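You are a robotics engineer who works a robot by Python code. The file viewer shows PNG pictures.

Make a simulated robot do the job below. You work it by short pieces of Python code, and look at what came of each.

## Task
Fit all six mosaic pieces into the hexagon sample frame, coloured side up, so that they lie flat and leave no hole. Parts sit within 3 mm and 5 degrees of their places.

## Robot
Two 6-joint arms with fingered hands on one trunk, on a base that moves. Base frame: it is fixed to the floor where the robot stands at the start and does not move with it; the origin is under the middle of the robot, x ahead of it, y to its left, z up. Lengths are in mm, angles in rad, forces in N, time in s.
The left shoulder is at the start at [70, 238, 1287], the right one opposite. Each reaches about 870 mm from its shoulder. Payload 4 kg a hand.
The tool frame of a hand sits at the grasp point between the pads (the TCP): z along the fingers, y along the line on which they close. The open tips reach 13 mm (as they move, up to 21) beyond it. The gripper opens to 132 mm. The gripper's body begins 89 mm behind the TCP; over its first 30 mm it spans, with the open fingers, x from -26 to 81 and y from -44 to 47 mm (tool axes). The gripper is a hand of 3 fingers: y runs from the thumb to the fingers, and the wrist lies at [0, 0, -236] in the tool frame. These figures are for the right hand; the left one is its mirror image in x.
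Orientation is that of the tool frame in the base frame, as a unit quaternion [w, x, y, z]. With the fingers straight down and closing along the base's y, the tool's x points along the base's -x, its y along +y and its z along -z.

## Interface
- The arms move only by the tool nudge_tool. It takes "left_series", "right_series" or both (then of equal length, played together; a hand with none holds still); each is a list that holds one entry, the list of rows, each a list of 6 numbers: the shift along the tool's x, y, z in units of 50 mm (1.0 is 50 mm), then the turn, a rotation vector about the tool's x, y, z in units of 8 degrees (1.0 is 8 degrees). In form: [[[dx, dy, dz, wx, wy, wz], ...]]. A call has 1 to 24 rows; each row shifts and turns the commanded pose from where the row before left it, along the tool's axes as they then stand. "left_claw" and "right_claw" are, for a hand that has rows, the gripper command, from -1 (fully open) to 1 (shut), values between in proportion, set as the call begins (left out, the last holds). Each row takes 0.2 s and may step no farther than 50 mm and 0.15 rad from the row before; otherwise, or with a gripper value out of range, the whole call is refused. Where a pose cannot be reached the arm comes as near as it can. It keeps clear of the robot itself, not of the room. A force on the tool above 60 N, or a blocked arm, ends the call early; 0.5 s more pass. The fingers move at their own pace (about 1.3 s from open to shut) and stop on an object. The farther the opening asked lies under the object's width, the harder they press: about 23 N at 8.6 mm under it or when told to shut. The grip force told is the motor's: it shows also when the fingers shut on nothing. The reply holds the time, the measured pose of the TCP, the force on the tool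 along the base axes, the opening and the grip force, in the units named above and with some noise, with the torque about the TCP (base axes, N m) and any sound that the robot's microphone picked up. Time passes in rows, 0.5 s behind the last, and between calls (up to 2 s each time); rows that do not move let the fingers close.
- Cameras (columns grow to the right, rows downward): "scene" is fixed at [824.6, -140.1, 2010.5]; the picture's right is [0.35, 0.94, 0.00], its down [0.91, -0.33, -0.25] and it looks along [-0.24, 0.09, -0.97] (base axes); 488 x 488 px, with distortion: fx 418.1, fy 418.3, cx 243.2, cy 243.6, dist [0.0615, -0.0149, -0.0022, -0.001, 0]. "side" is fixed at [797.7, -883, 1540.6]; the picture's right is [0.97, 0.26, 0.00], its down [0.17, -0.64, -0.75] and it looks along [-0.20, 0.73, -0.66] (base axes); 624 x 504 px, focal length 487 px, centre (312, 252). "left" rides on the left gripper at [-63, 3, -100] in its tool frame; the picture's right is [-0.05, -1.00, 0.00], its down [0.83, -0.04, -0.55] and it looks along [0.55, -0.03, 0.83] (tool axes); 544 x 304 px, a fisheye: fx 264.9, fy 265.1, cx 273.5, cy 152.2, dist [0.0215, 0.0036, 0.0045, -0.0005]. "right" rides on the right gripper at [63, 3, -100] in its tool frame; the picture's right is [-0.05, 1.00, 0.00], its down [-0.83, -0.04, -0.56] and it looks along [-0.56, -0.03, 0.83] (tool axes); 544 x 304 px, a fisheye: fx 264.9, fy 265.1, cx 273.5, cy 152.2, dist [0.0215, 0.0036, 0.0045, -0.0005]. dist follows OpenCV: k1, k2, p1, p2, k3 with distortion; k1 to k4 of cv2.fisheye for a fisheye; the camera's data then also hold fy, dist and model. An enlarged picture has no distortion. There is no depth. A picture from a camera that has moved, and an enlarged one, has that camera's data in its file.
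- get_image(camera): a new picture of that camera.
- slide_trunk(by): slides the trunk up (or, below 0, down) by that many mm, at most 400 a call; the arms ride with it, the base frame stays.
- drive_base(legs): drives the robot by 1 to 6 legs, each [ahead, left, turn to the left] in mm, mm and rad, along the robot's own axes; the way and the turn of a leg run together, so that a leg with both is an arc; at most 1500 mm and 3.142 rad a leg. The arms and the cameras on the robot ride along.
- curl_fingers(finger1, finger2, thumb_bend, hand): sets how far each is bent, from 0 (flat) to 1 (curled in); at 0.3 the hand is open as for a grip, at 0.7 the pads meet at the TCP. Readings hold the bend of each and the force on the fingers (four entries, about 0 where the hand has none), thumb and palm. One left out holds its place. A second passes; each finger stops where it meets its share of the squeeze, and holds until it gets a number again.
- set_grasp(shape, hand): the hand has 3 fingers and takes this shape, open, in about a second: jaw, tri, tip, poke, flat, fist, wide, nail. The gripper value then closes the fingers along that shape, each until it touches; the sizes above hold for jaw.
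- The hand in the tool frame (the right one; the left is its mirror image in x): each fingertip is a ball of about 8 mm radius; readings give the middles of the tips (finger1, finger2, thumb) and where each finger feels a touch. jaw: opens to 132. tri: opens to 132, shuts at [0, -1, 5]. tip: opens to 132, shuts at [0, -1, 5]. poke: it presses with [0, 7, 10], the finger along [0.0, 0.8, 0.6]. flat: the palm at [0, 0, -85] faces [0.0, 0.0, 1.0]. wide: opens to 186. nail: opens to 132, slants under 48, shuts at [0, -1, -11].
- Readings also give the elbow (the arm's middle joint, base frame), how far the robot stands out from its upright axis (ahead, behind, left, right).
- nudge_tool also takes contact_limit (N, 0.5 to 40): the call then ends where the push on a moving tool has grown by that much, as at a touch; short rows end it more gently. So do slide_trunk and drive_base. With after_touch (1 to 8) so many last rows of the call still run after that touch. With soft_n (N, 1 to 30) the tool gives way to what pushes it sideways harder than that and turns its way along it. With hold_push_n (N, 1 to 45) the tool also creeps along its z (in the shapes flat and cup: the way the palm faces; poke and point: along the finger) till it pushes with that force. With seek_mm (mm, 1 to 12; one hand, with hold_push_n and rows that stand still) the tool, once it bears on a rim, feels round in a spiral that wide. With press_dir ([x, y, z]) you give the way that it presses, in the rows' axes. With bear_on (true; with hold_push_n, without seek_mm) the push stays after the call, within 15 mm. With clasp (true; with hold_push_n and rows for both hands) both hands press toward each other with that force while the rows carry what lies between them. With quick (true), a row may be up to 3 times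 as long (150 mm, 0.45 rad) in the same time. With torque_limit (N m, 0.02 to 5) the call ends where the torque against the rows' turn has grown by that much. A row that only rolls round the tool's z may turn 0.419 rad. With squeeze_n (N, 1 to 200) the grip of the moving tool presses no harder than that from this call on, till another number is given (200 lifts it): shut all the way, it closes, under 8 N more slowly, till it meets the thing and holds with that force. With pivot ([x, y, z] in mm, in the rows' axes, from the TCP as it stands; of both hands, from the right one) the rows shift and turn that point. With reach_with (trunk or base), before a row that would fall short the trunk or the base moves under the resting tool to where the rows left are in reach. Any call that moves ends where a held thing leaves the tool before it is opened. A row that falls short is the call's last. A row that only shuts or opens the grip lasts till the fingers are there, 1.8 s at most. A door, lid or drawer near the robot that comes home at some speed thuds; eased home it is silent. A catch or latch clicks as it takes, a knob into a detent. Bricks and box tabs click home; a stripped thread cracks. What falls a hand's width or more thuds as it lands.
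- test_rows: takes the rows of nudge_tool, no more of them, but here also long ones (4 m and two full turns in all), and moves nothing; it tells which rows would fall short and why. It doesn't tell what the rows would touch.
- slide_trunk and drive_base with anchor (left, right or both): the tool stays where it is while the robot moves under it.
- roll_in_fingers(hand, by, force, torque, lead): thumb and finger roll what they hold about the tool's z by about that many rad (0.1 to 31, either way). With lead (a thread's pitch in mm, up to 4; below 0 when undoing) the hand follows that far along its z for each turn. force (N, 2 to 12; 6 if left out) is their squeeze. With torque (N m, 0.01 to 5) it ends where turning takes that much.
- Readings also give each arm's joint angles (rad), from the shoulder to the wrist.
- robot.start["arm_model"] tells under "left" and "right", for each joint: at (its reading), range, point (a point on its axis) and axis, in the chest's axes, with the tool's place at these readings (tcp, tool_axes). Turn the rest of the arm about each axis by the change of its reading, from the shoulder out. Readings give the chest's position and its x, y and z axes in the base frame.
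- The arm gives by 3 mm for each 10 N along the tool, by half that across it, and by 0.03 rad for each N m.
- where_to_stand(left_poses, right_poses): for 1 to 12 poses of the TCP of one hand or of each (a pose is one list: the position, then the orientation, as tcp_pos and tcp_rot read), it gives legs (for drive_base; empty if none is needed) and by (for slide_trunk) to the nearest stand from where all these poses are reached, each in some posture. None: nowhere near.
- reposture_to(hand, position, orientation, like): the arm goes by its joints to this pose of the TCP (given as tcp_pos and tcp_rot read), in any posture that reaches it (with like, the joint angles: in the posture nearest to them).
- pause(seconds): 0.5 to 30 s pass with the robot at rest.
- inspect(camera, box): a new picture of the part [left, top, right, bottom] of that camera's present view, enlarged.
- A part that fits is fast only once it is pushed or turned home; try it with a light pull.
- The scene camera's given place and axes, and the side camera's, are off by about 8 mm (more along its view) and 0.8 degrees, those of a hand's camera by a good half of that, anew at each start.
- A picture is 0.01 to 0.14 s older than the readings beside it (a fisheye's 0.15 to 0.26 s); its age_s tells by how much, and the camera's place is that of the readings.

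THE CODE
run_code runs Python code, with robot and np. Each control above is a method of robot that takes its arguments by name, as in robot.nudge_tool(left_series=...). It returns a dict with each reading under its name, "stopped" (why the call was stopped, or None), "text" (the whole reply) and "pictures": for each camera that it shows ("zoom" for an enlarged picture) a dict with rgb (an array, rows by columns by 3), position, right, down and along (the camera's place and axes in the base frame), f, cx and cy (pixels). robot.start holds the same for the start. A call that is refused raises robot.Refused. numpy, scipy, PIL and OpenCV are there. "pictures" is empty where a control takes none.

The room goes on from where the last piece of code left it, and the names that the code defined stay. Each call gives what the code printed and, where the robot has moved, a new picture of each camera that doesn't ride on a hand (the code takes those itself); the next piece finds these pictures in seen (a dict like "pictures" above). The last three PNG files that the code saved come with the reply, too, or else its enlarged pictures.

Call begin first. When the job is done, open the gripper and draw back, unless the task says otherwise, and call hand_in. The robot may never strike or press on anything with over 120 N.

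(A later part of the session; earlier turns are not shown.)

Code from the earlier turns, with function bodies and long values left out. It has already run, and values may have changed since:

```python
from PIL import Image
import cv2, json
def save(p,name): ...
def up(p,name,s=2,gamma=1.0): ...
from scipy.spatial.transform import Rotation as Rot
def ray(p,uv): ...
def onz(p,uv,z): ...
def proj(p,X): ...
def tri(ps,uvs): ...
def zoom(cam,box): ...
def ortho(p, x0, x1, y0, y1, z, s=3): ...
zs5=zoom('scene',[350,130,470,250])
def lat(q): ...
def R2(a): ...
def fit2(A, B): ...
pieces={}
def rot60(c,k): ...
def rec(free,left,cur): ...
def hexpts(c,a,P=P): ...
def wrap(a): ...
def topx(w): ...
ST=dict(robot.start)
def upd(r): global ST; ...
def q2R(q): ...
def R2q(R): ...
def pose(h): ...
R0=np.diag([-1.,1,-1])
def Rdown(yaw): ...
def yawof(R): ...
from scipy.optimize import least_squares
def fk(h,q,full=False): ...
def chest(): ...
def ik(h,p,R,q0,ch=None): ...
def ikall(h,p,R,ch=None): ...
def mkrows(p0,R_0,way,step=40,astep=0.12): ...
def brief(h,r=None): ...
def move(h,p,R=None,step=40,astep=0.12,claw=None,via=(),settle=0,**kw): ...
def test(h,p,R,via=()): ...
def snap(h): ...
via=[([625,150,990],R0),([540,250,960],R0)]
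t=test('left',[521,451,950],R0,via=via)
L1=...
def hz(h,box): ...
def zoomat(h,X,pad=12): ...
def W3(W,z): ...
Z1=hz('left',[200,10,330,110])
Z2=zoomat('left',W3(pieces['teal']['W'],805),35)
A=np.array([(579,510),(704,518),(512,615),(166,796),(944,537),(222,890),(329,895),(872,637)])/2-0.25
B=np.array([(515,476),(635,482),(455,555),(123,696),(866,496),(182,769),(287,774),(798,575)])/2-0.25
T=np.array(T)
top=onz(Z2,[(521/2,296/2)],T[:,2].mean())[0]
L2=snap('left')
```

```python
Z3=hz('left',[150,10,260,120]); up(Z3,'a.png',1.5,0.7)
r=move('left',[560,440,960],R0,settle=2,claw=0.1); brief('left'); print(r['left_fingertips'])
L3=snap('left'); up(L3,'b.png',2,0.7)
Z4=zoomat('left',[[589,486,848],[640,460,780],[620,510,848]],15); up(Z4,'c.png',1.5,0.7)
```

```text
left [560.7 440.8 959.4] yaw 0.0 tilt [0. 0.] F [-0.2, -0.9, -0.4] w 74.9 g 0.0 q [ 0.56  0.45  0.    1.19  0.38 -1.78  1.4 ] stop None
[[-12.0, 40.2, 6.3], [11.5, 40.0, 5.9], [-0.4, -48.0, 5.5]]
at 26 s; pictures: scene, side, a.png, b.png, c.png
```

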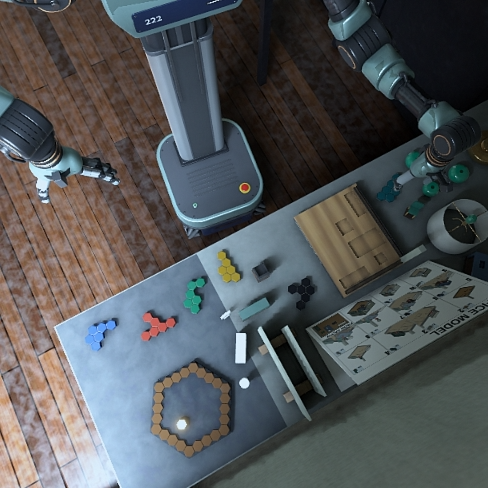

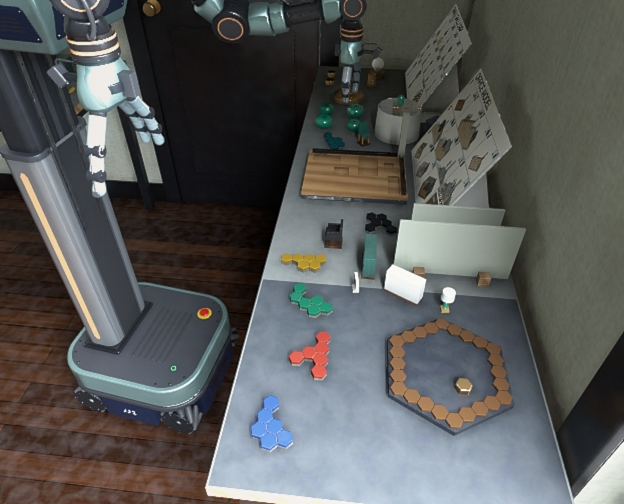

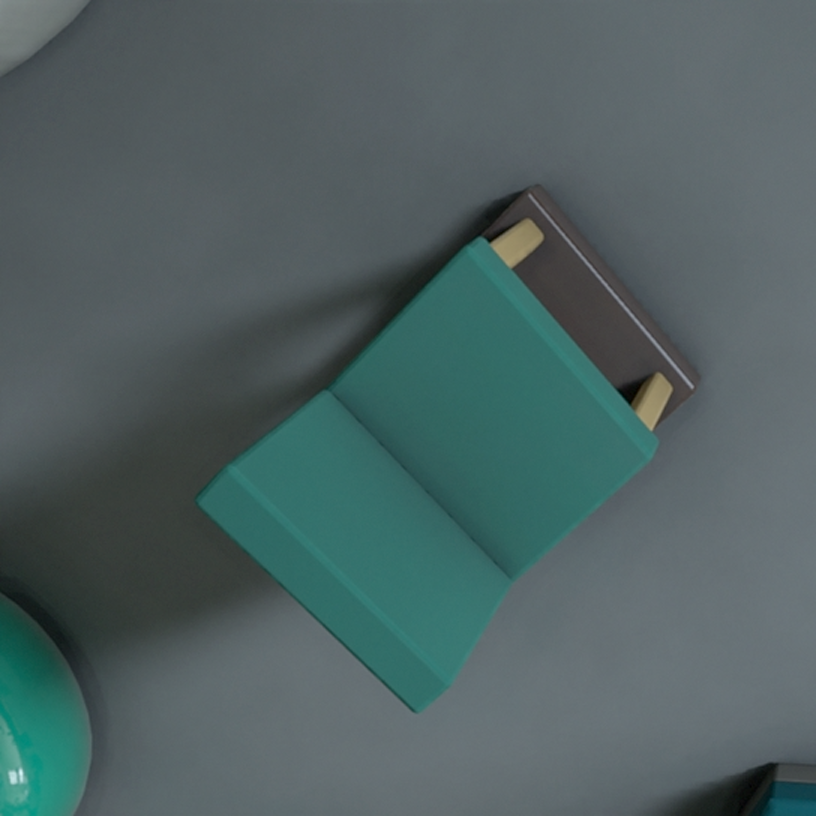

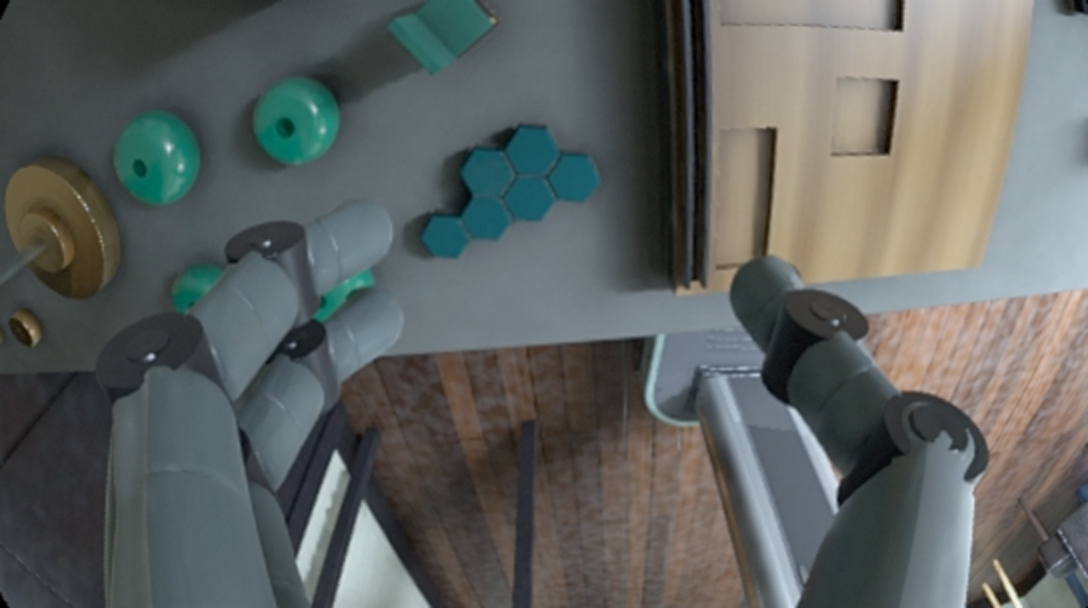

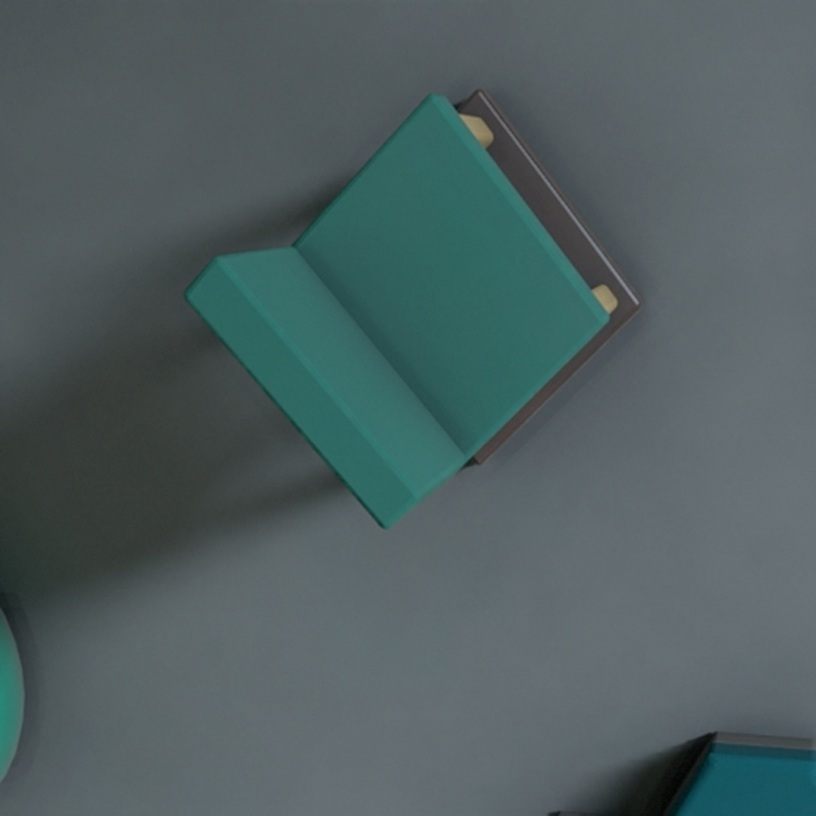

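```python
for n,a,b in [('back top near',(417,713),(386,528)),('back top far',(196,499),(185,294)),('seat near',(657,452),(609,320)),('base near',(699,386),(640,304))]:
    print(n,tri([Z3,Z4],[np.array(a)/1.5,np.array(b)/1.5]))
def toolplane(p,tp,tR,uv,x):
    d=ray(p,uv)@tR; c=tR.T@(p['position']-tp); t=(x-c[0])/d[:,0]; return c+d*t[:,None]
tp,tR=pose('left')
print('finger joints',toolplane(L3,tp,tR,np.array([(268,241),(148,355),(97,370)])/2,-22).round(0))
print('thumb joints',toolplane(L3,tp,tR,np.array([(830,315),(935,425),(987,455)])/2,-11).round(0))
r=upd(robot.pause(seconds=1)); print(r['left_fingertips'],r['left_gripper_width'])
```

```text
back top near (array([589.97102932, 486.20815984, 856.35773588]), [np.float64(0.34860520558156155), np.float64(0.348605205581399)])
back top far (array([609.29382702, 504.0050972 , 855.48669118]), [np.float64(0.36722057346688053), np.float64(0.3672205734670019)])
seat near (array([607.37724615, 466.55142482, 824.52586394]), [np.float64(0.3559659599476944), np.float64(0.35596595994762303)])
base near (array([607.24527572, 465.51956048, 792.46336952]), [np.float64(0.5760529523549092), np.float64(0.5760529523548964)])
finger joints [[-22.  50. -26.]
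 [-22.  53. -58.]
 [-22.  60. -62.]]
thumb joints [[-11. -54. -25.]
 [-11. -60. -55.]
 [-11. -68. -62.]]
[[-11.9, 37.0, 5.2], [12.2, 36.9, 4.6], [-0.5, -38.7, 4.3]] 59.4
at 27 s; pictures: scene, side
```

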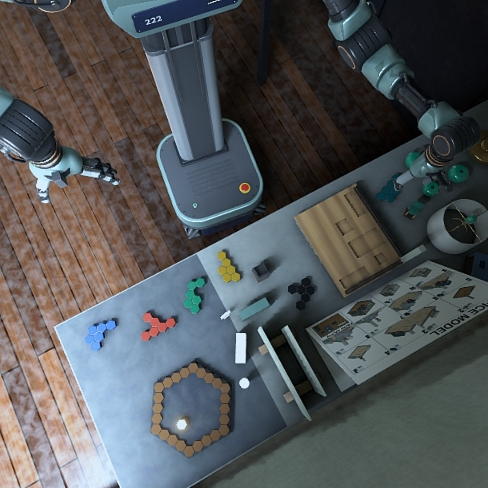

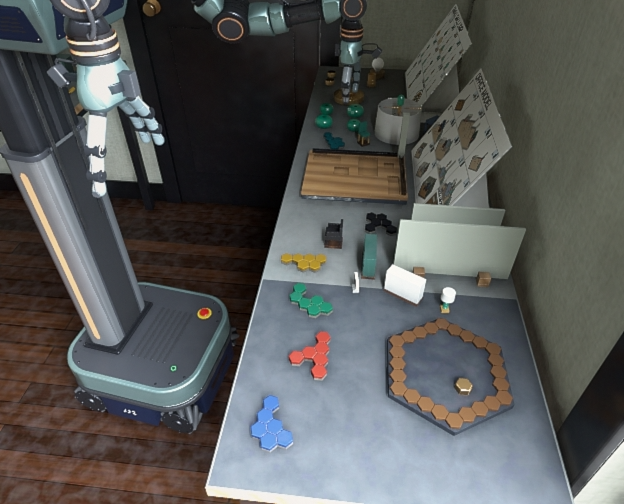

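```python
from scipy.ndimage import map_coordinates, gaussian_filter, gaussian_filter1d
from scipy.spatial import ConvexHull
GEO=dict(P=26.5,gap=0.8,c=0.8,hc=6.0)
def feat(p,n):
    key='_f'+n
    if key in p: return p[key]
    a=gaussian_filter(np.asarray(p['rgb']).astype(float),(0.8,0.8,0)); r,g,b=a[...,0],a[...,1],a[...,2]; s=r+g+b+40
    f={'teal':((g+b)/2-r)/s*1.3,'green':(g-r)/s,'red':(r-g)/s,'blue':(b-r)/s,'yellow':((r+g)/2-b)/s,'rim':(r-b)/s*1.5,'black':-np.log(s)*0.25}[n]
    p[key]=f; return f
ANG=np.pi/6+np.arange(6)*np.pi/3
HX=np.stack([np.cos(ANG),np.sin(ANG)],1)*2/np.sqrt(3)
def verts(cells,g):
    a=(g['P']-g['gap'])/2; cen=lat(cells)*g['P']
    ring=np.vstack([np.c_[HX*(a-g['c']),np.zeros(6)],np.c_[HX*a,np.full(6,-g['c'])],np.c_[HX*a,np.full(6,-g['hc'])]])
    return (np.c_[cen,np.zeros(len(cen))][:,None,:]+ring[None]).reshape(-1,3)
def samples(p,V,ns=5,margin=2.0):
    uv=proj(p,V); n=len(V)//18; hulls=[ConvexHull(uv[i*18:i*18+18]) for i in range(n)]
    sc=np.linalg.norm(uv[0]-uv[3])/30+np.linalg.norm(uv[1]-uv[4])/30; sc/=2
    I,J,T,N,Ci=[],[],[],[],[]
    for i,h in enumerate(hulls):
        for (a,b),eq in zip(h.simplices,h.equations):
            a+=18*i; b+=18*i
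            if np.linalg.norm(V[a]-V[b])<10: continue
            for t in np.linspace(.18,.82,ns):
                I.append(a);J.append(b);T.append(t);N.append(eq[:2]);Ci.append(i)
    I,J,T,N,Ci=map(np.array,(I,J,T,N,Ci))
    X=V[I]*(1-T[:,None])+V[J]*T[:,None]; u=proj(p,X); ok=np.ones(len(I),bool)
    for i,h in enumerate(hulls):
        for off in (0,margin*sc):
            d=((u+N*off)@h.equations[:,:2].T+h.equations[:,2]).max(1)
            ok&=~((d<0.3*sc)&(Ci!=i))
    return I[ok],J[ok],T[ok],N[ok],u[ok],sc
def measure(p,V,n,wmm,thr=0.035,mask=None):
    I,J,T,N,u,sc=samples(p,V); f=feat(p,n); H,W=f.shape
    w=max(wmm*sc,3); ts=np.arange(-w-3,w+3.01,0.5)
    pts=u[:,None,:]+N[:,None,:]*ts[None,:,None]; tg=np.stack([-N[:,1],N[:,0]],1)
    prof=np.mean([map_coordinates(f,[pts[...,1]+k*tg[:,1:2],pts[...,0]+k*tg[:,0:1]],order=1,mode='nearest') for k in (-2,-1,0,1,2)],0)
    g=-gaussian_filter1d(prof,1.6,axis=1,order=1)*8; g[:,:5]=0; g[:,-5:]=0
    k=g.argmax(1); ii=np.arange(len(k)); k=np.clip(k,1,len(ts)-2)
    y0,y1,y2=g[ii,k-1],g[ii,k],g[ii,k+1]; dt=np.clip(0.5*(y0-y2)/(y0-2*y1+y2-1e-12),-1,1)*0.5
    m=u+N*(ts[k]+dt)[:,None]
    ok=(y1>thr)&(k>5)&(k<len(ts)-6)&(m[:,0]>3)&(m[:,0]<W-4)&(m[:,1]>3)&(m[:,1]<H-4)
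    if mask is not None: ok&=~mask[np.clip(m[:,1].astype(int),0,H-1),np.clip(m[:,0].astype(int),0,W-1)]
    return dict(I=I[ok],J=J[ok],T=T[ok],N=N[ok],m=m[ok],sc=sc)
def resid(p,V,M):
    X=V[M['I']]*(1-M['T'][:,None])+V[M['J']]*M['T'][:,None]
    return np.sum((proj(p,X)-M['m'])*M['N'],1)/M['sc']
def place(V,x):
    # x: tx,ty,tz,yaw,(rx,ry)
    R=Rot.from_euler('z',x[3]).as_matrix()
    if len(x)>4: R=Rot.from_rotvec([x[4],x[5],0]).as_matrix()@R
    return V@R.T+np.array(x[:3])
def fitgen(build,x0,wins=(4,2,1,0.6),prior=None,fs=0.12):
    # build(x) -> list of (picture, V, colour)
    x=np.array(x0,float)
    for w in wins:
        Ms=[measure(p,V,n,w,mask=p.get('mask')) for p,V,n in build(x)]
        def f(x):
            r=[resid(p,V,M) for (p,V,n),M in zip(build(x),Ms)]
            if prior: r.append(prior(x))
            return np.concatenate(r)
        s=least_squares(f,x,loss='cauchy',f_scale=max(fs,w/5),x_scale='jac'); x=s.x
    return x,s,Ms
def overlay(p,items,name=None,s=2,gamma=0.7):
    a=(np.asarray(p['rgb'])/255.)**gamma*255; a=cv2.resize(a.astype(np.uint8),None,fx=s,fy=s,interpolation=cv2.INTER_CUBIC)
    for V,M,c in items:
        uv=(proj(p,V)+0.5)*s-0.5
        for i in range(len(V)//18):
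            cv2.polylines(a,[np.round(uv[i*18+6:i*18+12]*16).astype(np.int32)],True,c,1,cv2.LINE_AA,4)
        if M is not None:
            for m in M['m']: cv2.circle(a,tuple(np.round((m+0.5)*s-0.5).astype(int).tolist()),2,(255,0,255),-1)
    if name: Image.fromarray(a).save(name)
    return a
for n,d in pieces.items():
    d['cc']=d['cells']-d['cells'][2]   # origin at cell 2
x0=[511.5,448.5,792.5,pieces['teal']['a']]
def b(x): return [(p,place(verts(pieces['teal']['cc'],dict(P=x[4],gap=x[5],c=0.8,hc=x[6])),x[:4]),'teal') for p in (Z1,Z2)]
x,s,Ms=fitgen(b,x0+[26.5,0.8,6]); print(x.round(2),np.degrees(x[3]),np.median(abs(s.fun)),len(s.fun))
overlay(Z2,[(b(x)[1][1],Ms[1],(255,255,0))],'a.png'); xt=x
yaw=x[3]+np.pi
t=test('left',[521,454,900],Rdown(yaw)); print(np.degrees(yaw),t)
```

```text
[511.4  449.01 793.55  -1.07  26.79   0.87   6.39] -61.18964857562956 0.06024028561195133 196
118.81035142437045 left hand would fall short: row 6, 7 (row 6: joint 6 at its end (1 is at the shoulder); short by 6.0 mm and 0.157 rad; another posture of the arm reaches the last pose; with reach_with the robot looks for a place from which the rows are in reach)
left fingertips at the last pose, as now bent (base frame): [[484.0, 447.0, 894.0], [495.0, 426.0, 894.0], [556.0, 473.0, 895.0]]
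at 27 s; pictures: scene, side, a.png
```

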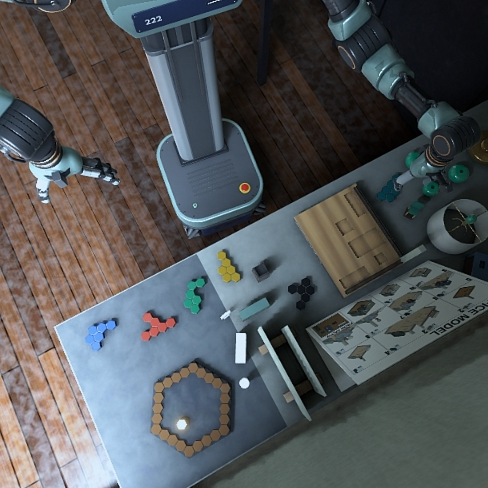

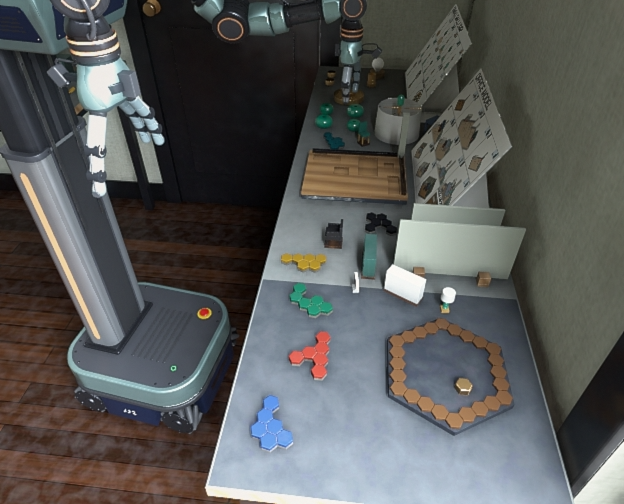

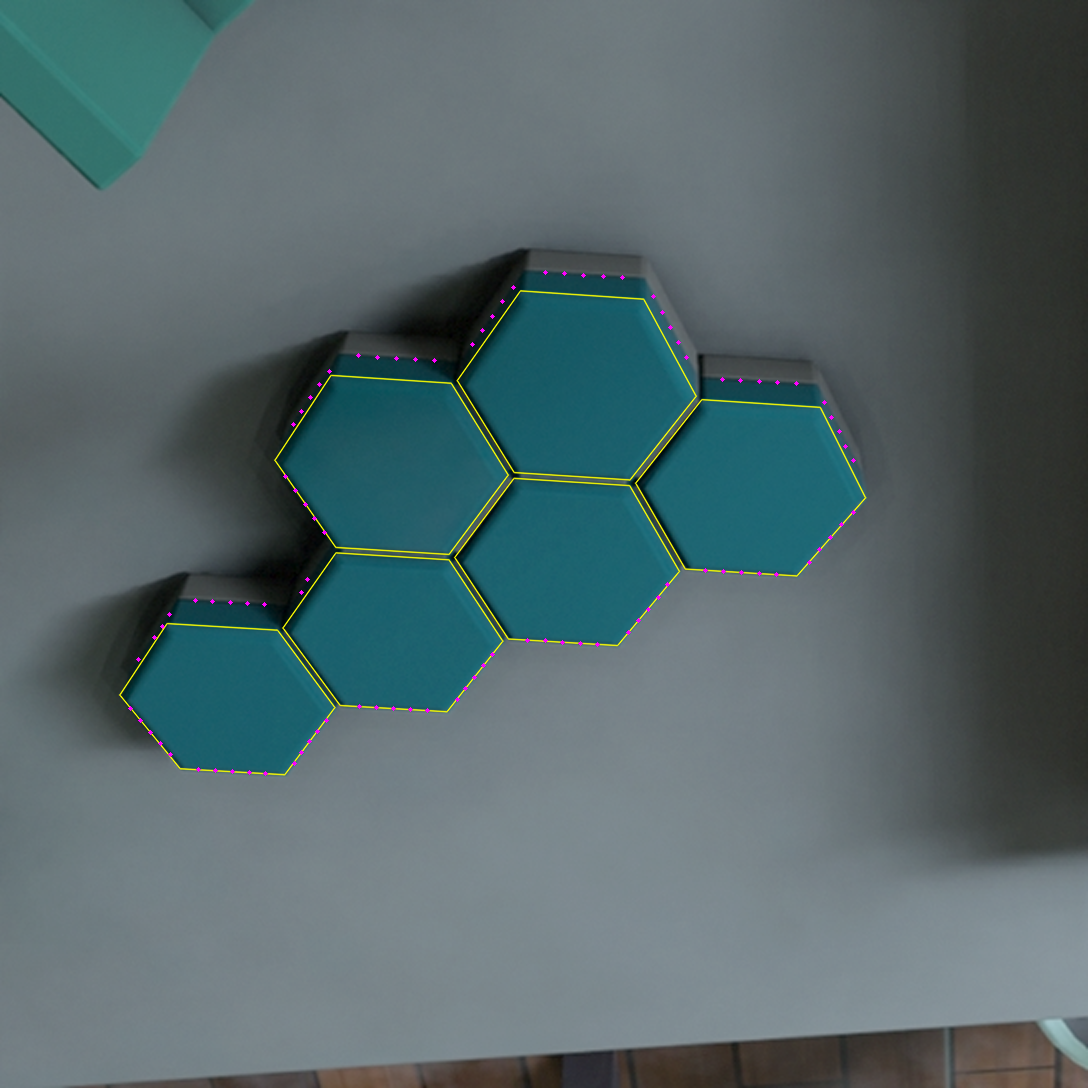

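```python
LZ=[Z1,Z2]
def pts_of(n,x,P=26.7): return place(np.c_[lat(pieces[n]['cc'])*P,np.zeros(6)],x[:4])
def zoompiece(h,n,x,padmm=22):
    c=pts_of(n,x); X=np.vstack([c+[dx,dy,dz] for dx,dy,dz in [(padmm,0,0),(-padmm,0,0),(0,padmm,0),(0,-padmm,0),(0,0,-14)]])
    return zoomat(h,X,2)
for yd in (-60,-120,-180,-241.2):
    y=np.radians(yd); p=np.array([515,451,930])+35*np.array([np.cos(y),np.sin(y),0])
    r=move('left',p,Rdown(y),settle=3,claw=0.1); brief('left')
    if r['stopped']: break
    LZ.append(zoompiece('left','teal',xt))
Image.fromarray(np.vstack([np.hstack([z['rgb'] for z in LZ[2:4]]),np.hstack([z['rgb'] for z in LZ[4:6]])]).astype(np.uint8)).save('a.png')
```

```text
left [532.5 421.4 928.9] yaw -60.0 tilt [-0.1   0.06] F [0.4, 1.1, -0.7] w 59.4 g 0.1 q [ 0.44  0.44  0.    1.3   0.4  -1.76  0.41] stop None
left [498.8 420.5 930.8] yaw -120.2 tilt [-0.31  0.08] F [-0.7, 0.6, 0.0] w 59.4 g 0.0 q [ 0.31  0.49  0.    1.46  0.48 -1.79 -0.58] stop None
left [478.5 450.5 930.6] yaw 180.0 tilt [ 0.   -0.34] F [0.3, 0.2, 0.8] w 59.4 g 0.1 q [ 0.24  0.6   0.    1.48  0.6  -1.74 -1.62] stop None
left [498.8 480.9 929.1] yaw 118.9 tilt [-0.1   0.06] F [-0.2, 0.1, 0.2] w 59.4 g 0.1 q [ 0.34  0.61  0.    1.32  0.57 -1.7  -2.78] stop None
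at 37 s; pictures: scene, side, a.png
```

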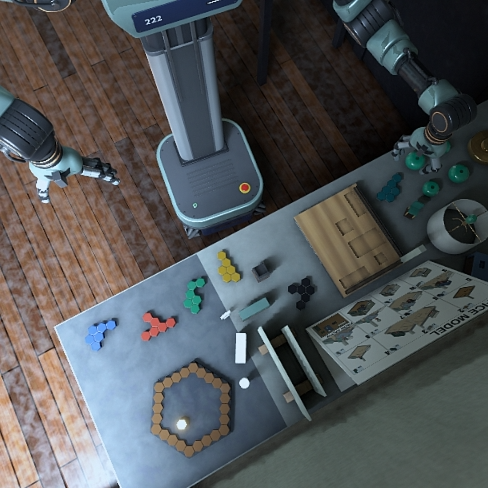

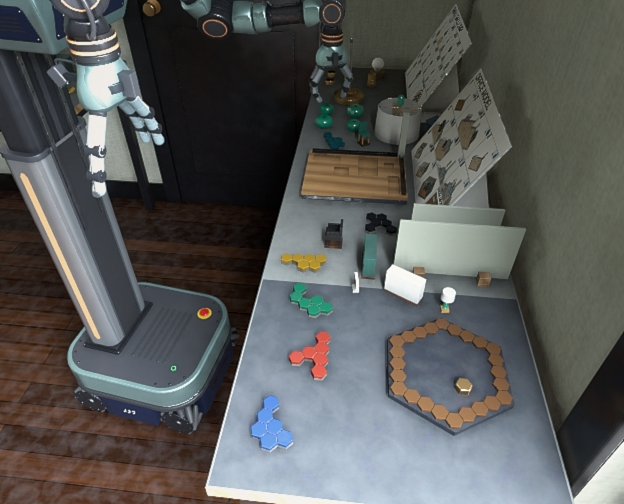

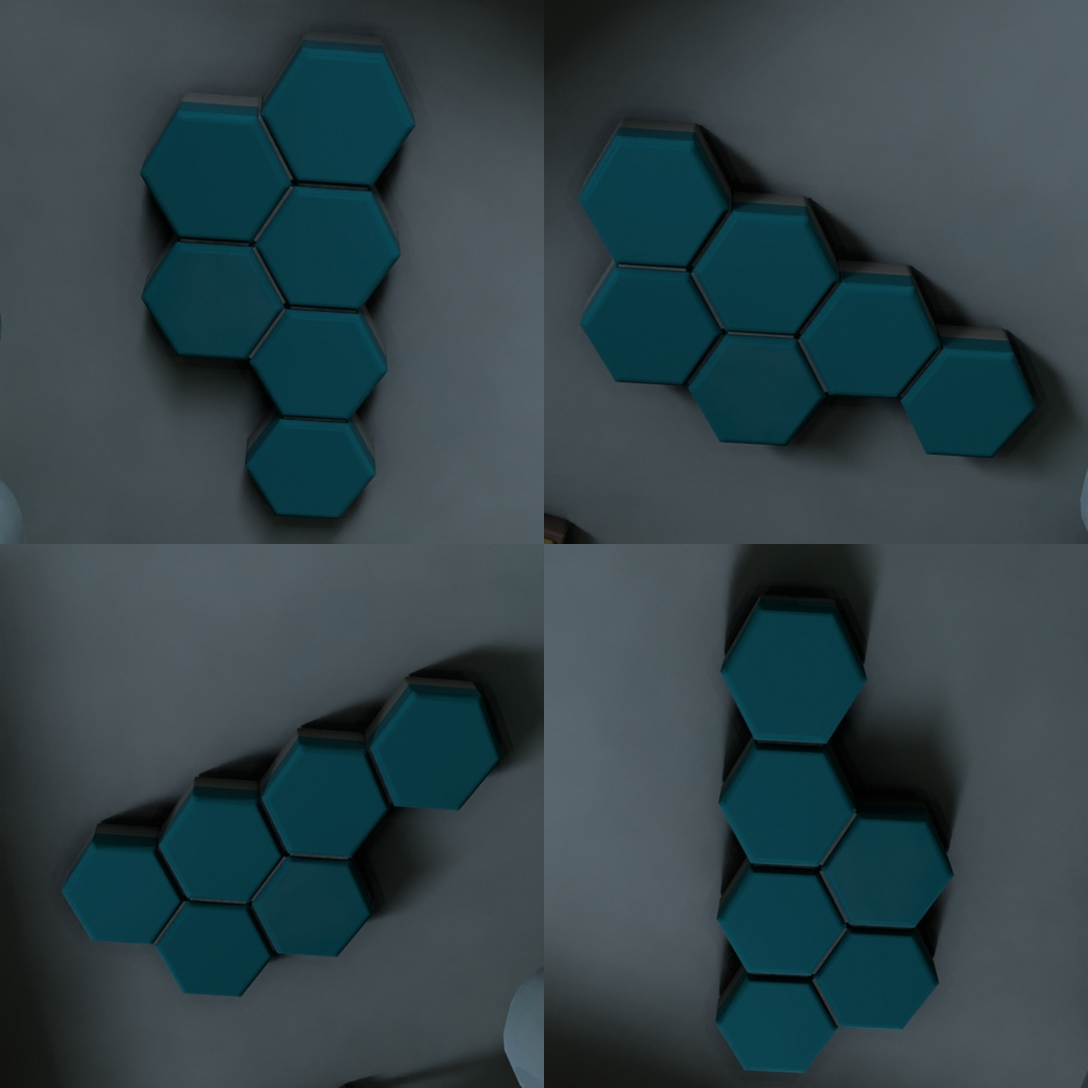

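```python
def corr(p,c,e=None):
    # c: camera correction in tool frame (3 shift, 3 rotvec); e: extra world shift
    q=dict(p); tR=p['tR']; Rw=Rot.from_rotvec(tR@np.asarray(c[3:6])).as_matrix()
    q['position']=p['position']+tR@np.asarray(c[:3])+(0 if e is None else e)
    for k in('right','down','along'): q[k]=Rw@p[k]
    return q
for p in LZ: feat(p,'teal')
g0=dict(P=26.6,gap=0.85,c=0.8,hc=6.3); V0=verts(pieces['teal']['cc'],g0)
per=[]
for p in LZ:
    x,s,Ms=fitgen(lambda x:[(p,place(V0,x),'teal')],xt[:4],wins=(9,6,3,1.5,0.7),prior=lambda x:np.array([(x[2]-793.5)*0.02]))
    per.append((x,Ms[0])); print(x[:3].round(2),np.degrees(x[3]).round(2),np.median(abs(s.fun)).round(3),len(s.fun))
def f(x):
    V=place(verts(pieces['teal']['cc'],dict(P=x[4],gap=x[5],c=0.8,hc=x[6])),x[:4])
    r=[resid(corr(p,x[7:13],x[13+3*i:16+3*i]),V,M)/0.1 for i,(p,(_,M)) in enumerate(zip(LZ,per))]
    return np.concatenate(r+[x[7:10]/3,x[10:13]/0.006,x[13:]/0.4])
s=least_squares(f,np.r_[xt,np.zeros(6+3*len(LZ))],loss='soft_l1',x_scale='jac'); x=s.x
print(x[:7].round(2),np.degrees(x[3]),x[7:10].round(2),np.degrees(x[10:13]).round(2),x[13:].reshape(-1,3).round(2),np.median(abs(s.fun))*0.1)
CAL={'left':x[7:13].copy()}; xt=x[:7].copy()
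```

```text
[511.98 449.16 795.9 ] -61.28 0.074 101
[512.29 448.93 794.79] -61.14 0.031 97
[511.99 449.02 794.9 ] -61.08 0.087 101
[512.99 450.72 795.29] -61.19 0.064 101
[515.09 451.05 793.97] -61.11 0.032 101
[515.32 449.4  795.43] -61.16 0.053 101
[513.49 449.84 793.71  -1.07  26.78   0.97   6.81] -61.224715877627425 [-1.99  1.22  0.14] [0.05 0.05 0.06] [[ 0.09 -0.29 -0.76]
 [ 0.56 -0.3   0.46]
 [-0.02  1.38  0.08]
 [ 0.14  0.61 -0.09]
 [-0.47 -0.13  1.19]
 [-0.26 -0.12 -0.51]] 0.06116593738422299
at 37 s; pictures: none, as the robot has not moved
```

```python
gp=place(np.array([[0,11.,0]]),xt[:4])[0]; yaw=xt[3]+np.pi; print(gp)
r=move('left',[gp[0],gp[1],880],Rdown(yaw),claw=0.15,settle=2)
r=move('left',[gp[0],gp[1],825],Rdown(yaw),step=15,settle=3,contact_limit=4); brief('left'); print(r['left_fingertips'])
def tips(h):
    p,R=pose(h); return np.array(ST[h+'_fingertips'])@R.T+p
p=snap('left'); p['tp'],p['tR']=pose('left'); pc=corr(p,CAL['left'])
a=overlay(pc,[(place(V0,xt[:4]),None,(255,255,0))],None,2)
for t in tips('left'):
    for X,c in ((t,(255,0,0)),([t[0],t[1],xt[2]],(0,255,0))):
        u=proj(pc,X)[0]*2; cv2.circle(a,(int(u[0]),int(u[1])),3,c,-1)
Image.fromarray(a).save('a.png')
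up(zoom('side',[295,90,385,170]),'b.png',1.4,0.6)
```

```text
[523.12992802 455.13921848 793.71386461]
left [523.6 455.2 823.4] yaw 118.5 tilt [ 0.1  -0.06] F [-0.3, -0.8, -0.6] w 55.5 g 0.1 q [ 0.45  0.42  0.    0.92  0.38 -1.42 -2.9 ] stop None
[[-11.8, 36.2, 5.0], [11.9, 35.7, 5.4], [0.1, -37.4, 3.7]]
at 41 s; pictures: scene, side, a.png, b.png
```

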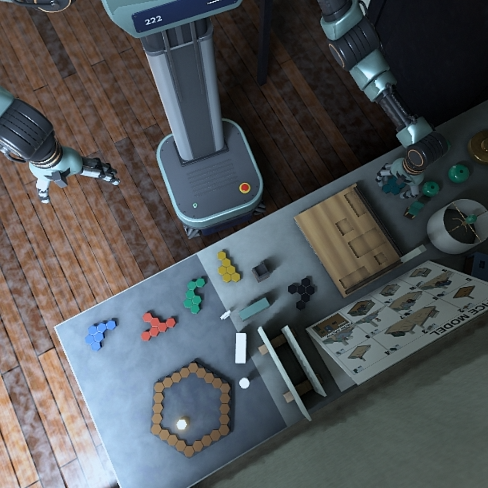

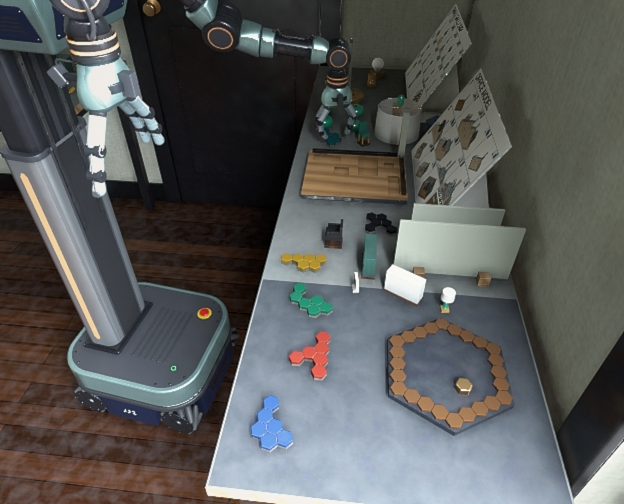

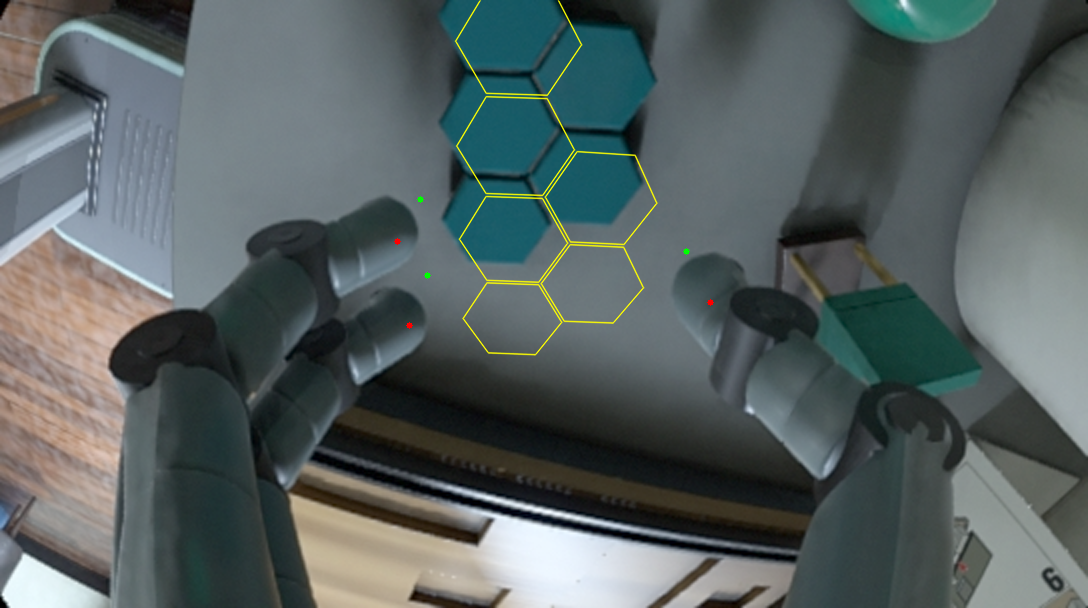

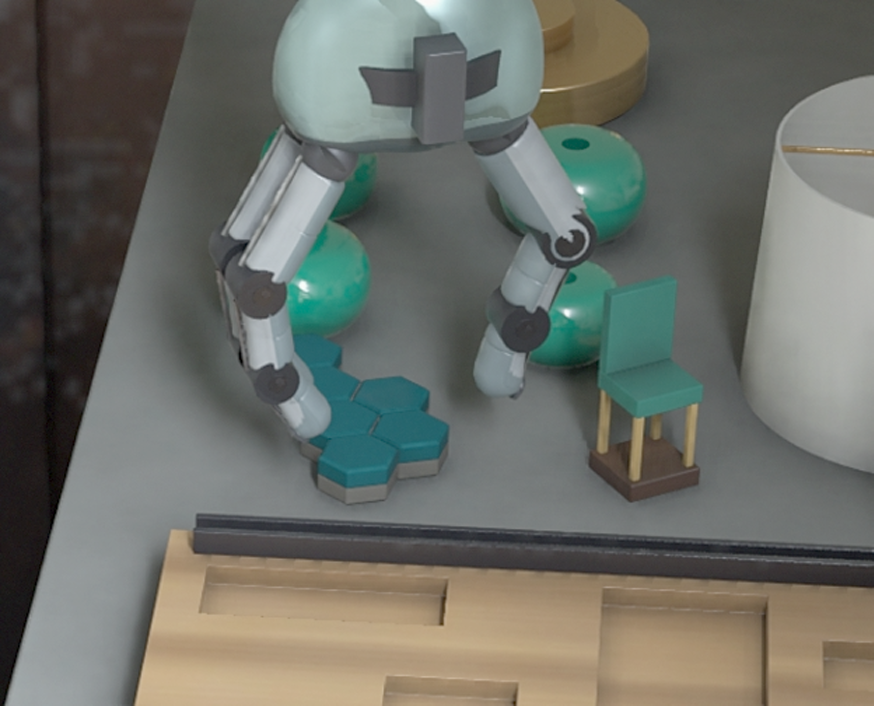

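```python
print(r['text'])
r=move('left',[497,487,915],Rdown(yaw),via=[([523,455,915],Rdown(yaw))],settle=3); brief('left')
def csnap(h):
    p=snap(h); p['tp'],p['tR']=pose(h); return corr(p,CAL[h])
pc=csnap('left'); overlay(pc,[(place(V0,xt[:4]),None,(255,255,0))],'a.png',2)
z=zoom('scene',[350,130,470,250]); up(z,'b.png',1.5,0.6)
```

```text
time: 41.2
left_tcp_pos: [523.6, 455.2, 823.4]
left_tcp_rot: [0.0, 0.859, -0.511, 0.001]
left_contact_force: [-0.3, -0.8, -0.6]
left_mean force: [0.52, 0.04, 0.03]
left_ft_torque: [0.06, 0.02, 0.0]
left_gripper_width: 55.5
left_grasp_force: 0.1
left_shape: jaw
left_bend: [0.53, 0.53, 0.53]
left_finger forces: [0.0, 0.0, 0.0, 0.0, 0.1, 0.0]
left_fingertips: [[-11.8, 36.2, 5.0], [11.9, 35.7, 5.4], [0.1, -37.4, 3.7]]
left_joint angles: [0.454, 0.419, 0.0, 0.918, 0.379, -1.415, -2.897]
left_elbow: [223.6, 367.6, 1138.9]
right_tcp_pos: [371.6, -341.0, 1166.7]
right_tcp_rot: [-0.001, -0.001, 1.0, 0.001]
right_contact_force: [0.1, 0.0, 1.1]
right_mean force: [-0.09, -0.01, 0.17]
right_ft_torque: [0.0, 0.02, 0.02]
right_gripper_width: 131.9
right_grasp_force: 0.1
right_shape: jaw
right_bend: [0.3, 0.3, 0.3]
right_finger forces: [0.1, 0.1, 0.0, 0.1, 0.0, 0.0]
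right_fingertips: [[12.1, 73.8, 4.8], [-11.7, 74.1, 5.1], [0.5, -74.7, 3.1]]
right_joint angles: [-0.237, 2.264, 0.0, 2.288, 1.967, -0.944, -0.897]
right_elbow: [147.5, -484.8, 1576.8]
left joints allow a turn about the tool's z of: [0.0, -5.76]
trunk travel left (down, up): [-833.0, 107.0]
robot x, y, heading: [-2.4, -1.1, 0.002]
stands out: [592.0, 235.0, 536.0, 565.0]
chest position: [4.2, 0.5, 1386.6]
chest axes: [[1.0, 0.0, -0.0022], [0.0, 1.0, 0.0001], [0.0022, -0.0001, 1.0]]
left [498.7 488.1 915.2] yaw 118.7 tilt [-0.14  0.22] F [0.9, 0.2, -0.2] w 55.5 g 0.2 q [ 0.34  0.61  0.    1.28  0.57 -1.66 -2.8 ] stop None
at 43 s; pictures: scene, side, a.png, b.png
```

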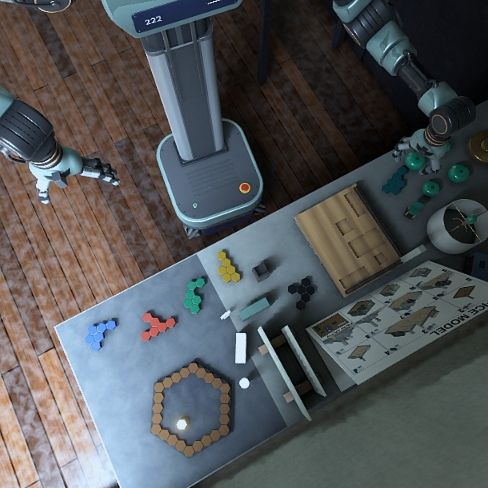

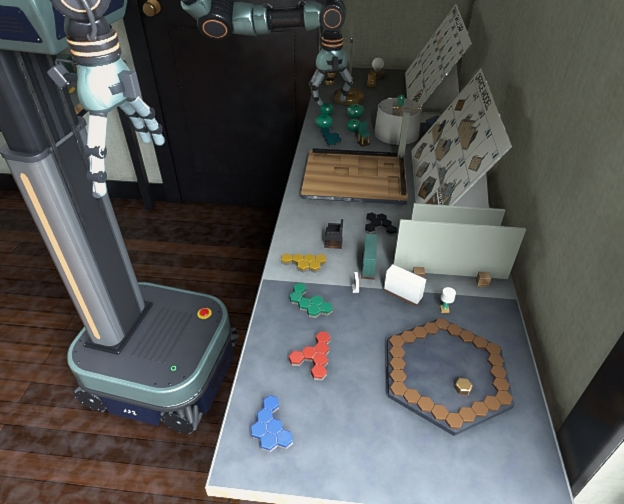

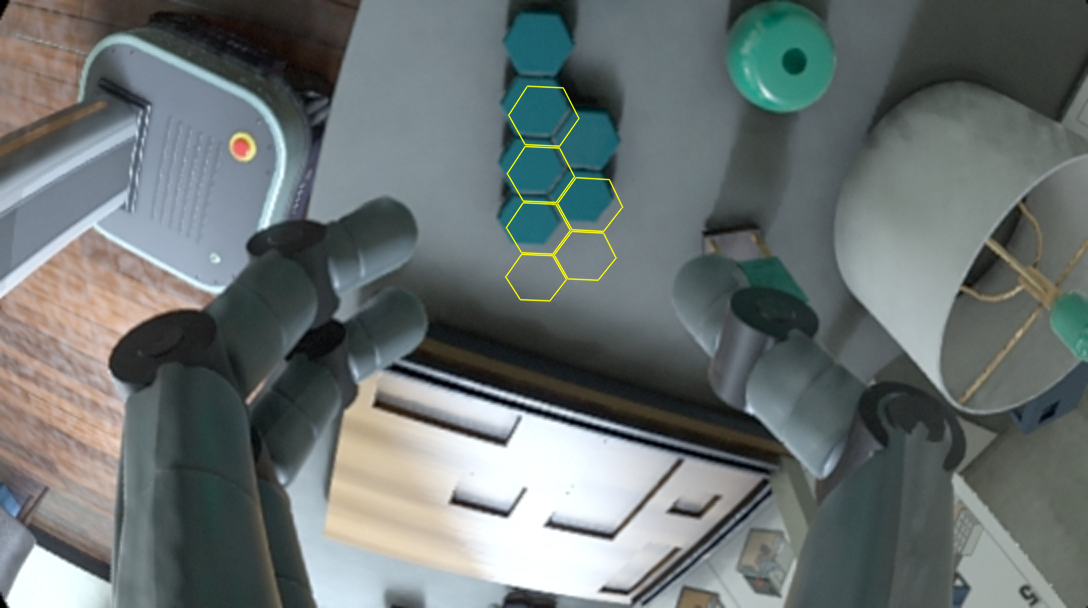

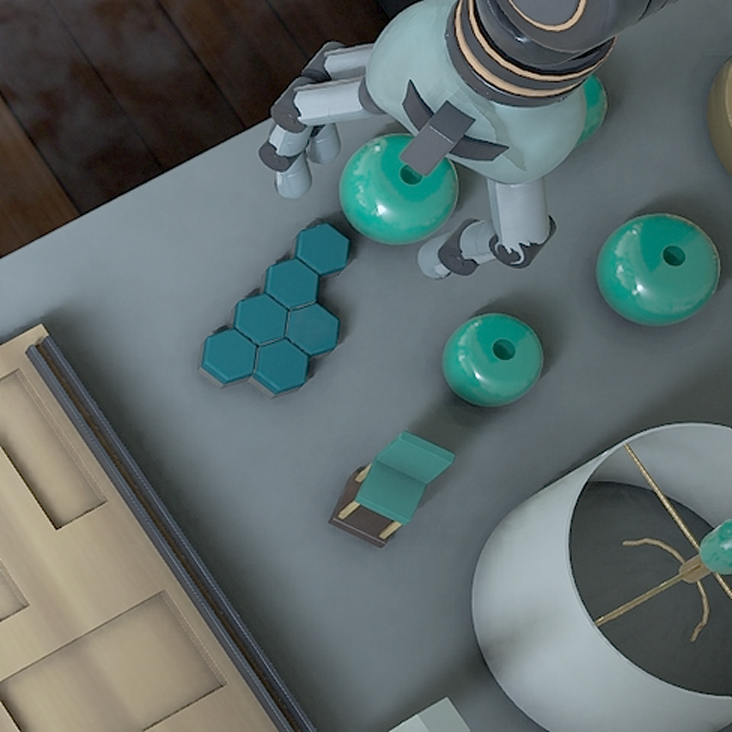

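```python
def fitpiece(h,n,x0,z0,wins=(7,4,2,1,0.6),g=None,name='a.png',wz=0.05):
    V=verts(pieces[n]['cc'],g or GEO)
    z=zoompiece(h,n,x0); feat(z,n); z=corr(z,CAL[h]) if h in CAL else z
    x,s,Ms=fitgen(lambda x:[(z,place(V,x),n)],x0[:4],wins=wins,prior=lambda x:np.array([(x[2]-z0)*wz]))
    print(n,x[:3].round(2),np.degrees(x[3]).round(2),'res',np.median(abs(s.fun)).round(3),len(s.fun))
    if name: overlay(z,[(place(V,x),Ms[0],(255,255,0))],name,1.5)
    return x,z
GEO=dict(P=26.7,gap=0.95,c=0.8,hc=6.7)
x0=xt[:4].copy(); x0[:3]=place(np.array([[-30,-3.,0]]),xt[:4])[0]
xt2,_=fitpiece('left','teal',x0,793.7,name=None)
gp=place(np.array([[0,11.,0]]),xt2)[0]; yaw=xt2[3]+np.pi; print(gp)
r=move('left',[gp[0],gp[1],880],Rdown(yaw),claw=0.15,settle=2)
r=move('left',[gp[0],gp[1],828],Rdown(yaw),step=15,settle=3,contact_limit=4); brief('left')
def showtips(h,n,x,name):
    pc=csnap(h); a=overlay(pc,[(place(verts(pieces[n]['cc'],GEO),x),None,(255,255,0))],None,2)
    for t in tips(h):
        for X,c in ((t,(255,0,0)),([t[0],t[1],x[2]],(0,255,0))):
            u=proj(pc,X)[0]*2; cv2.circle(a,(int(u[0]),int(u[1])),3,c,-1)
    Image.fromarray(a).save(name)
showtips('left','teal',xt2,'a.png')
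xt3,_=fitpiece('left','teal',xt2,793.7,name='b.png')
```

```text
teal [495.42 475.06 794.09] -61.75 res 0.072 101
[505.11147446 480.27116306 794.09112866]
left [506.4 481.2 829. ] yaw 118.2 tilt [-0.04  0.16] F [-0.1, 0.7, -0.1] w 55.5 g 0.0 q [ 0.41  0.48  0.    0.95  0.44 -1.42 -2.92] stop None
teal [495.93 477.31 796.83] -61.72 res 0.054 93
at 47 s; pictures: scene, side, a.png, b.png
```

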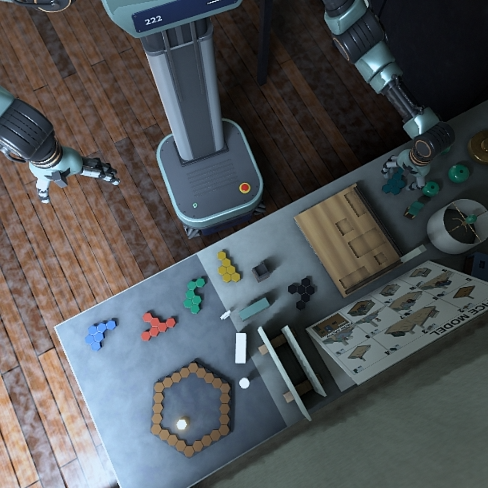

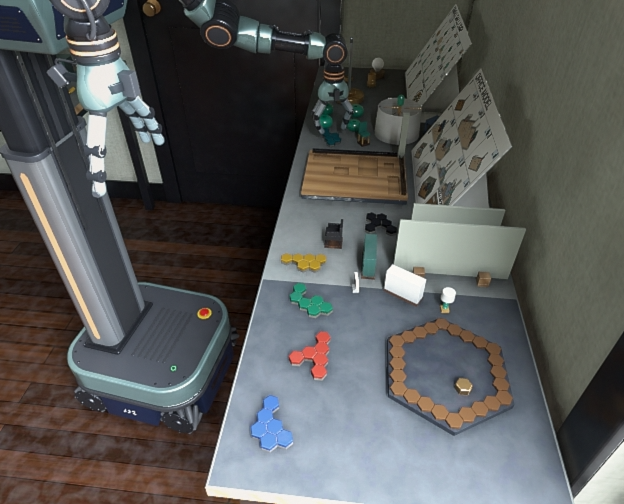

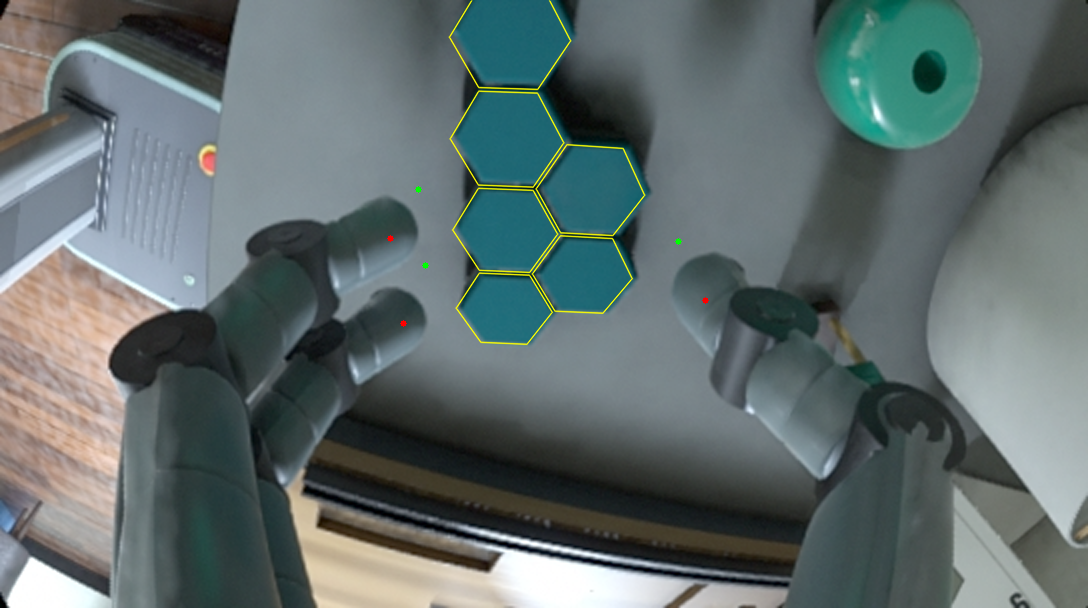

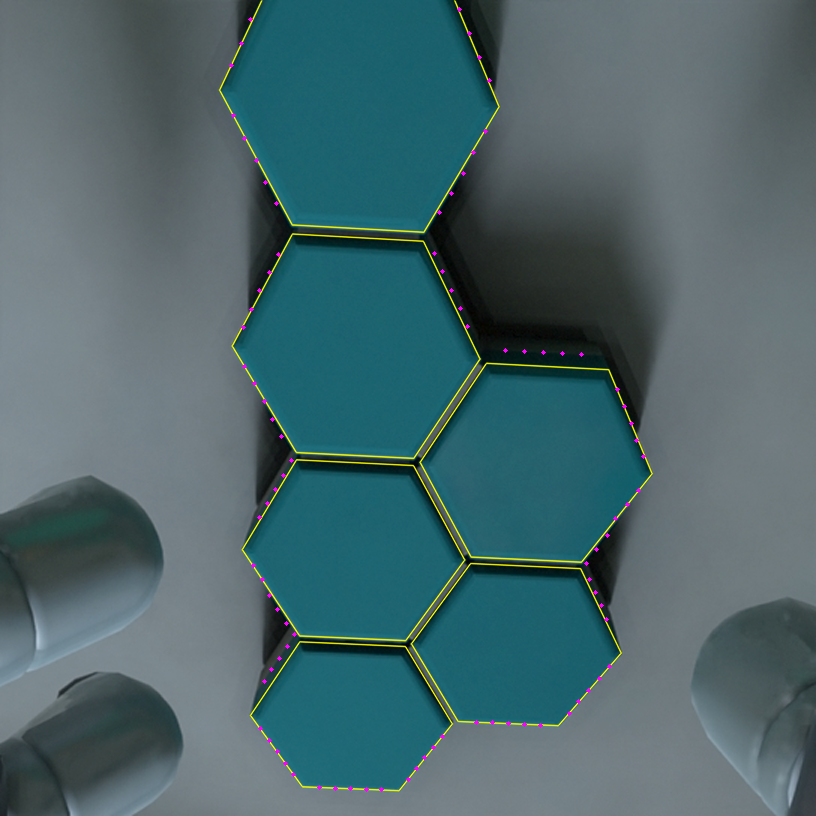

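```python
gp=place(np.array([[0,11.,0]]),xt3)[0]; yaw=xt3[3]+np.pi
r=move('left',[gp[0],gp[1],812],Rdown(yaw),step=8,contact_limit=3); brief('left')
if not r['stopped']:
    r=move('left',[gp[0],gp[1],786],Rdown(yaw),step=1.5,contact_limit=2.5); brief('left')
print(r['left_fingertips'],r['left_finger forces']); print(tips('left'))
showtips('left','teal',xt3,'a.png')
up(zoom('side',[295,90,385,170]),'b.png',1.4,0.6)
```

```text
left [507.2 481.5 810.9] yaw 118.2 tilt [ 0.35 -0.08] F [-0.4, 0.5, -0.3] w 55.5 g 0.1 q [ 0.43  0.47  0.    0.87  0.44 -1.36 -2.95] stop None
STOPPED stopped in row 13 (left hand): the force on the tool changed by as much as was asked; the commanded pose now lies on the row's line, as far along as the tool got
left [506.5 482.7 794. ] yaw 118.2 tilt [ 0.35 -0.08] F [0.2, -0.1, 0.5] w 55.6 g 0.1 q [ 0.45  0.45  0.    0.79  0.42 -1.3  -2.97] stop stopped in row 13 (left hand): the force on the tool changed by as much as was asked; the commanded pose now lies on the row's line, as far along as the tool got
[[-11.8, 36.2, 5.0], [11.9, 35.7, 5.4], [0.1, -37.4, 3.7]] [0.4, 0.1, 0.0, 0.1, 0.1, 0.0]
[[469.05809167 475.95375432 788.7777716 ]
 [480.71816483 455.31270805 788.4779338 ]
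 [539.51512824 500.30881039 790.47989999]]
at 51 s; pictures: scene, side, a.png, b.png
```

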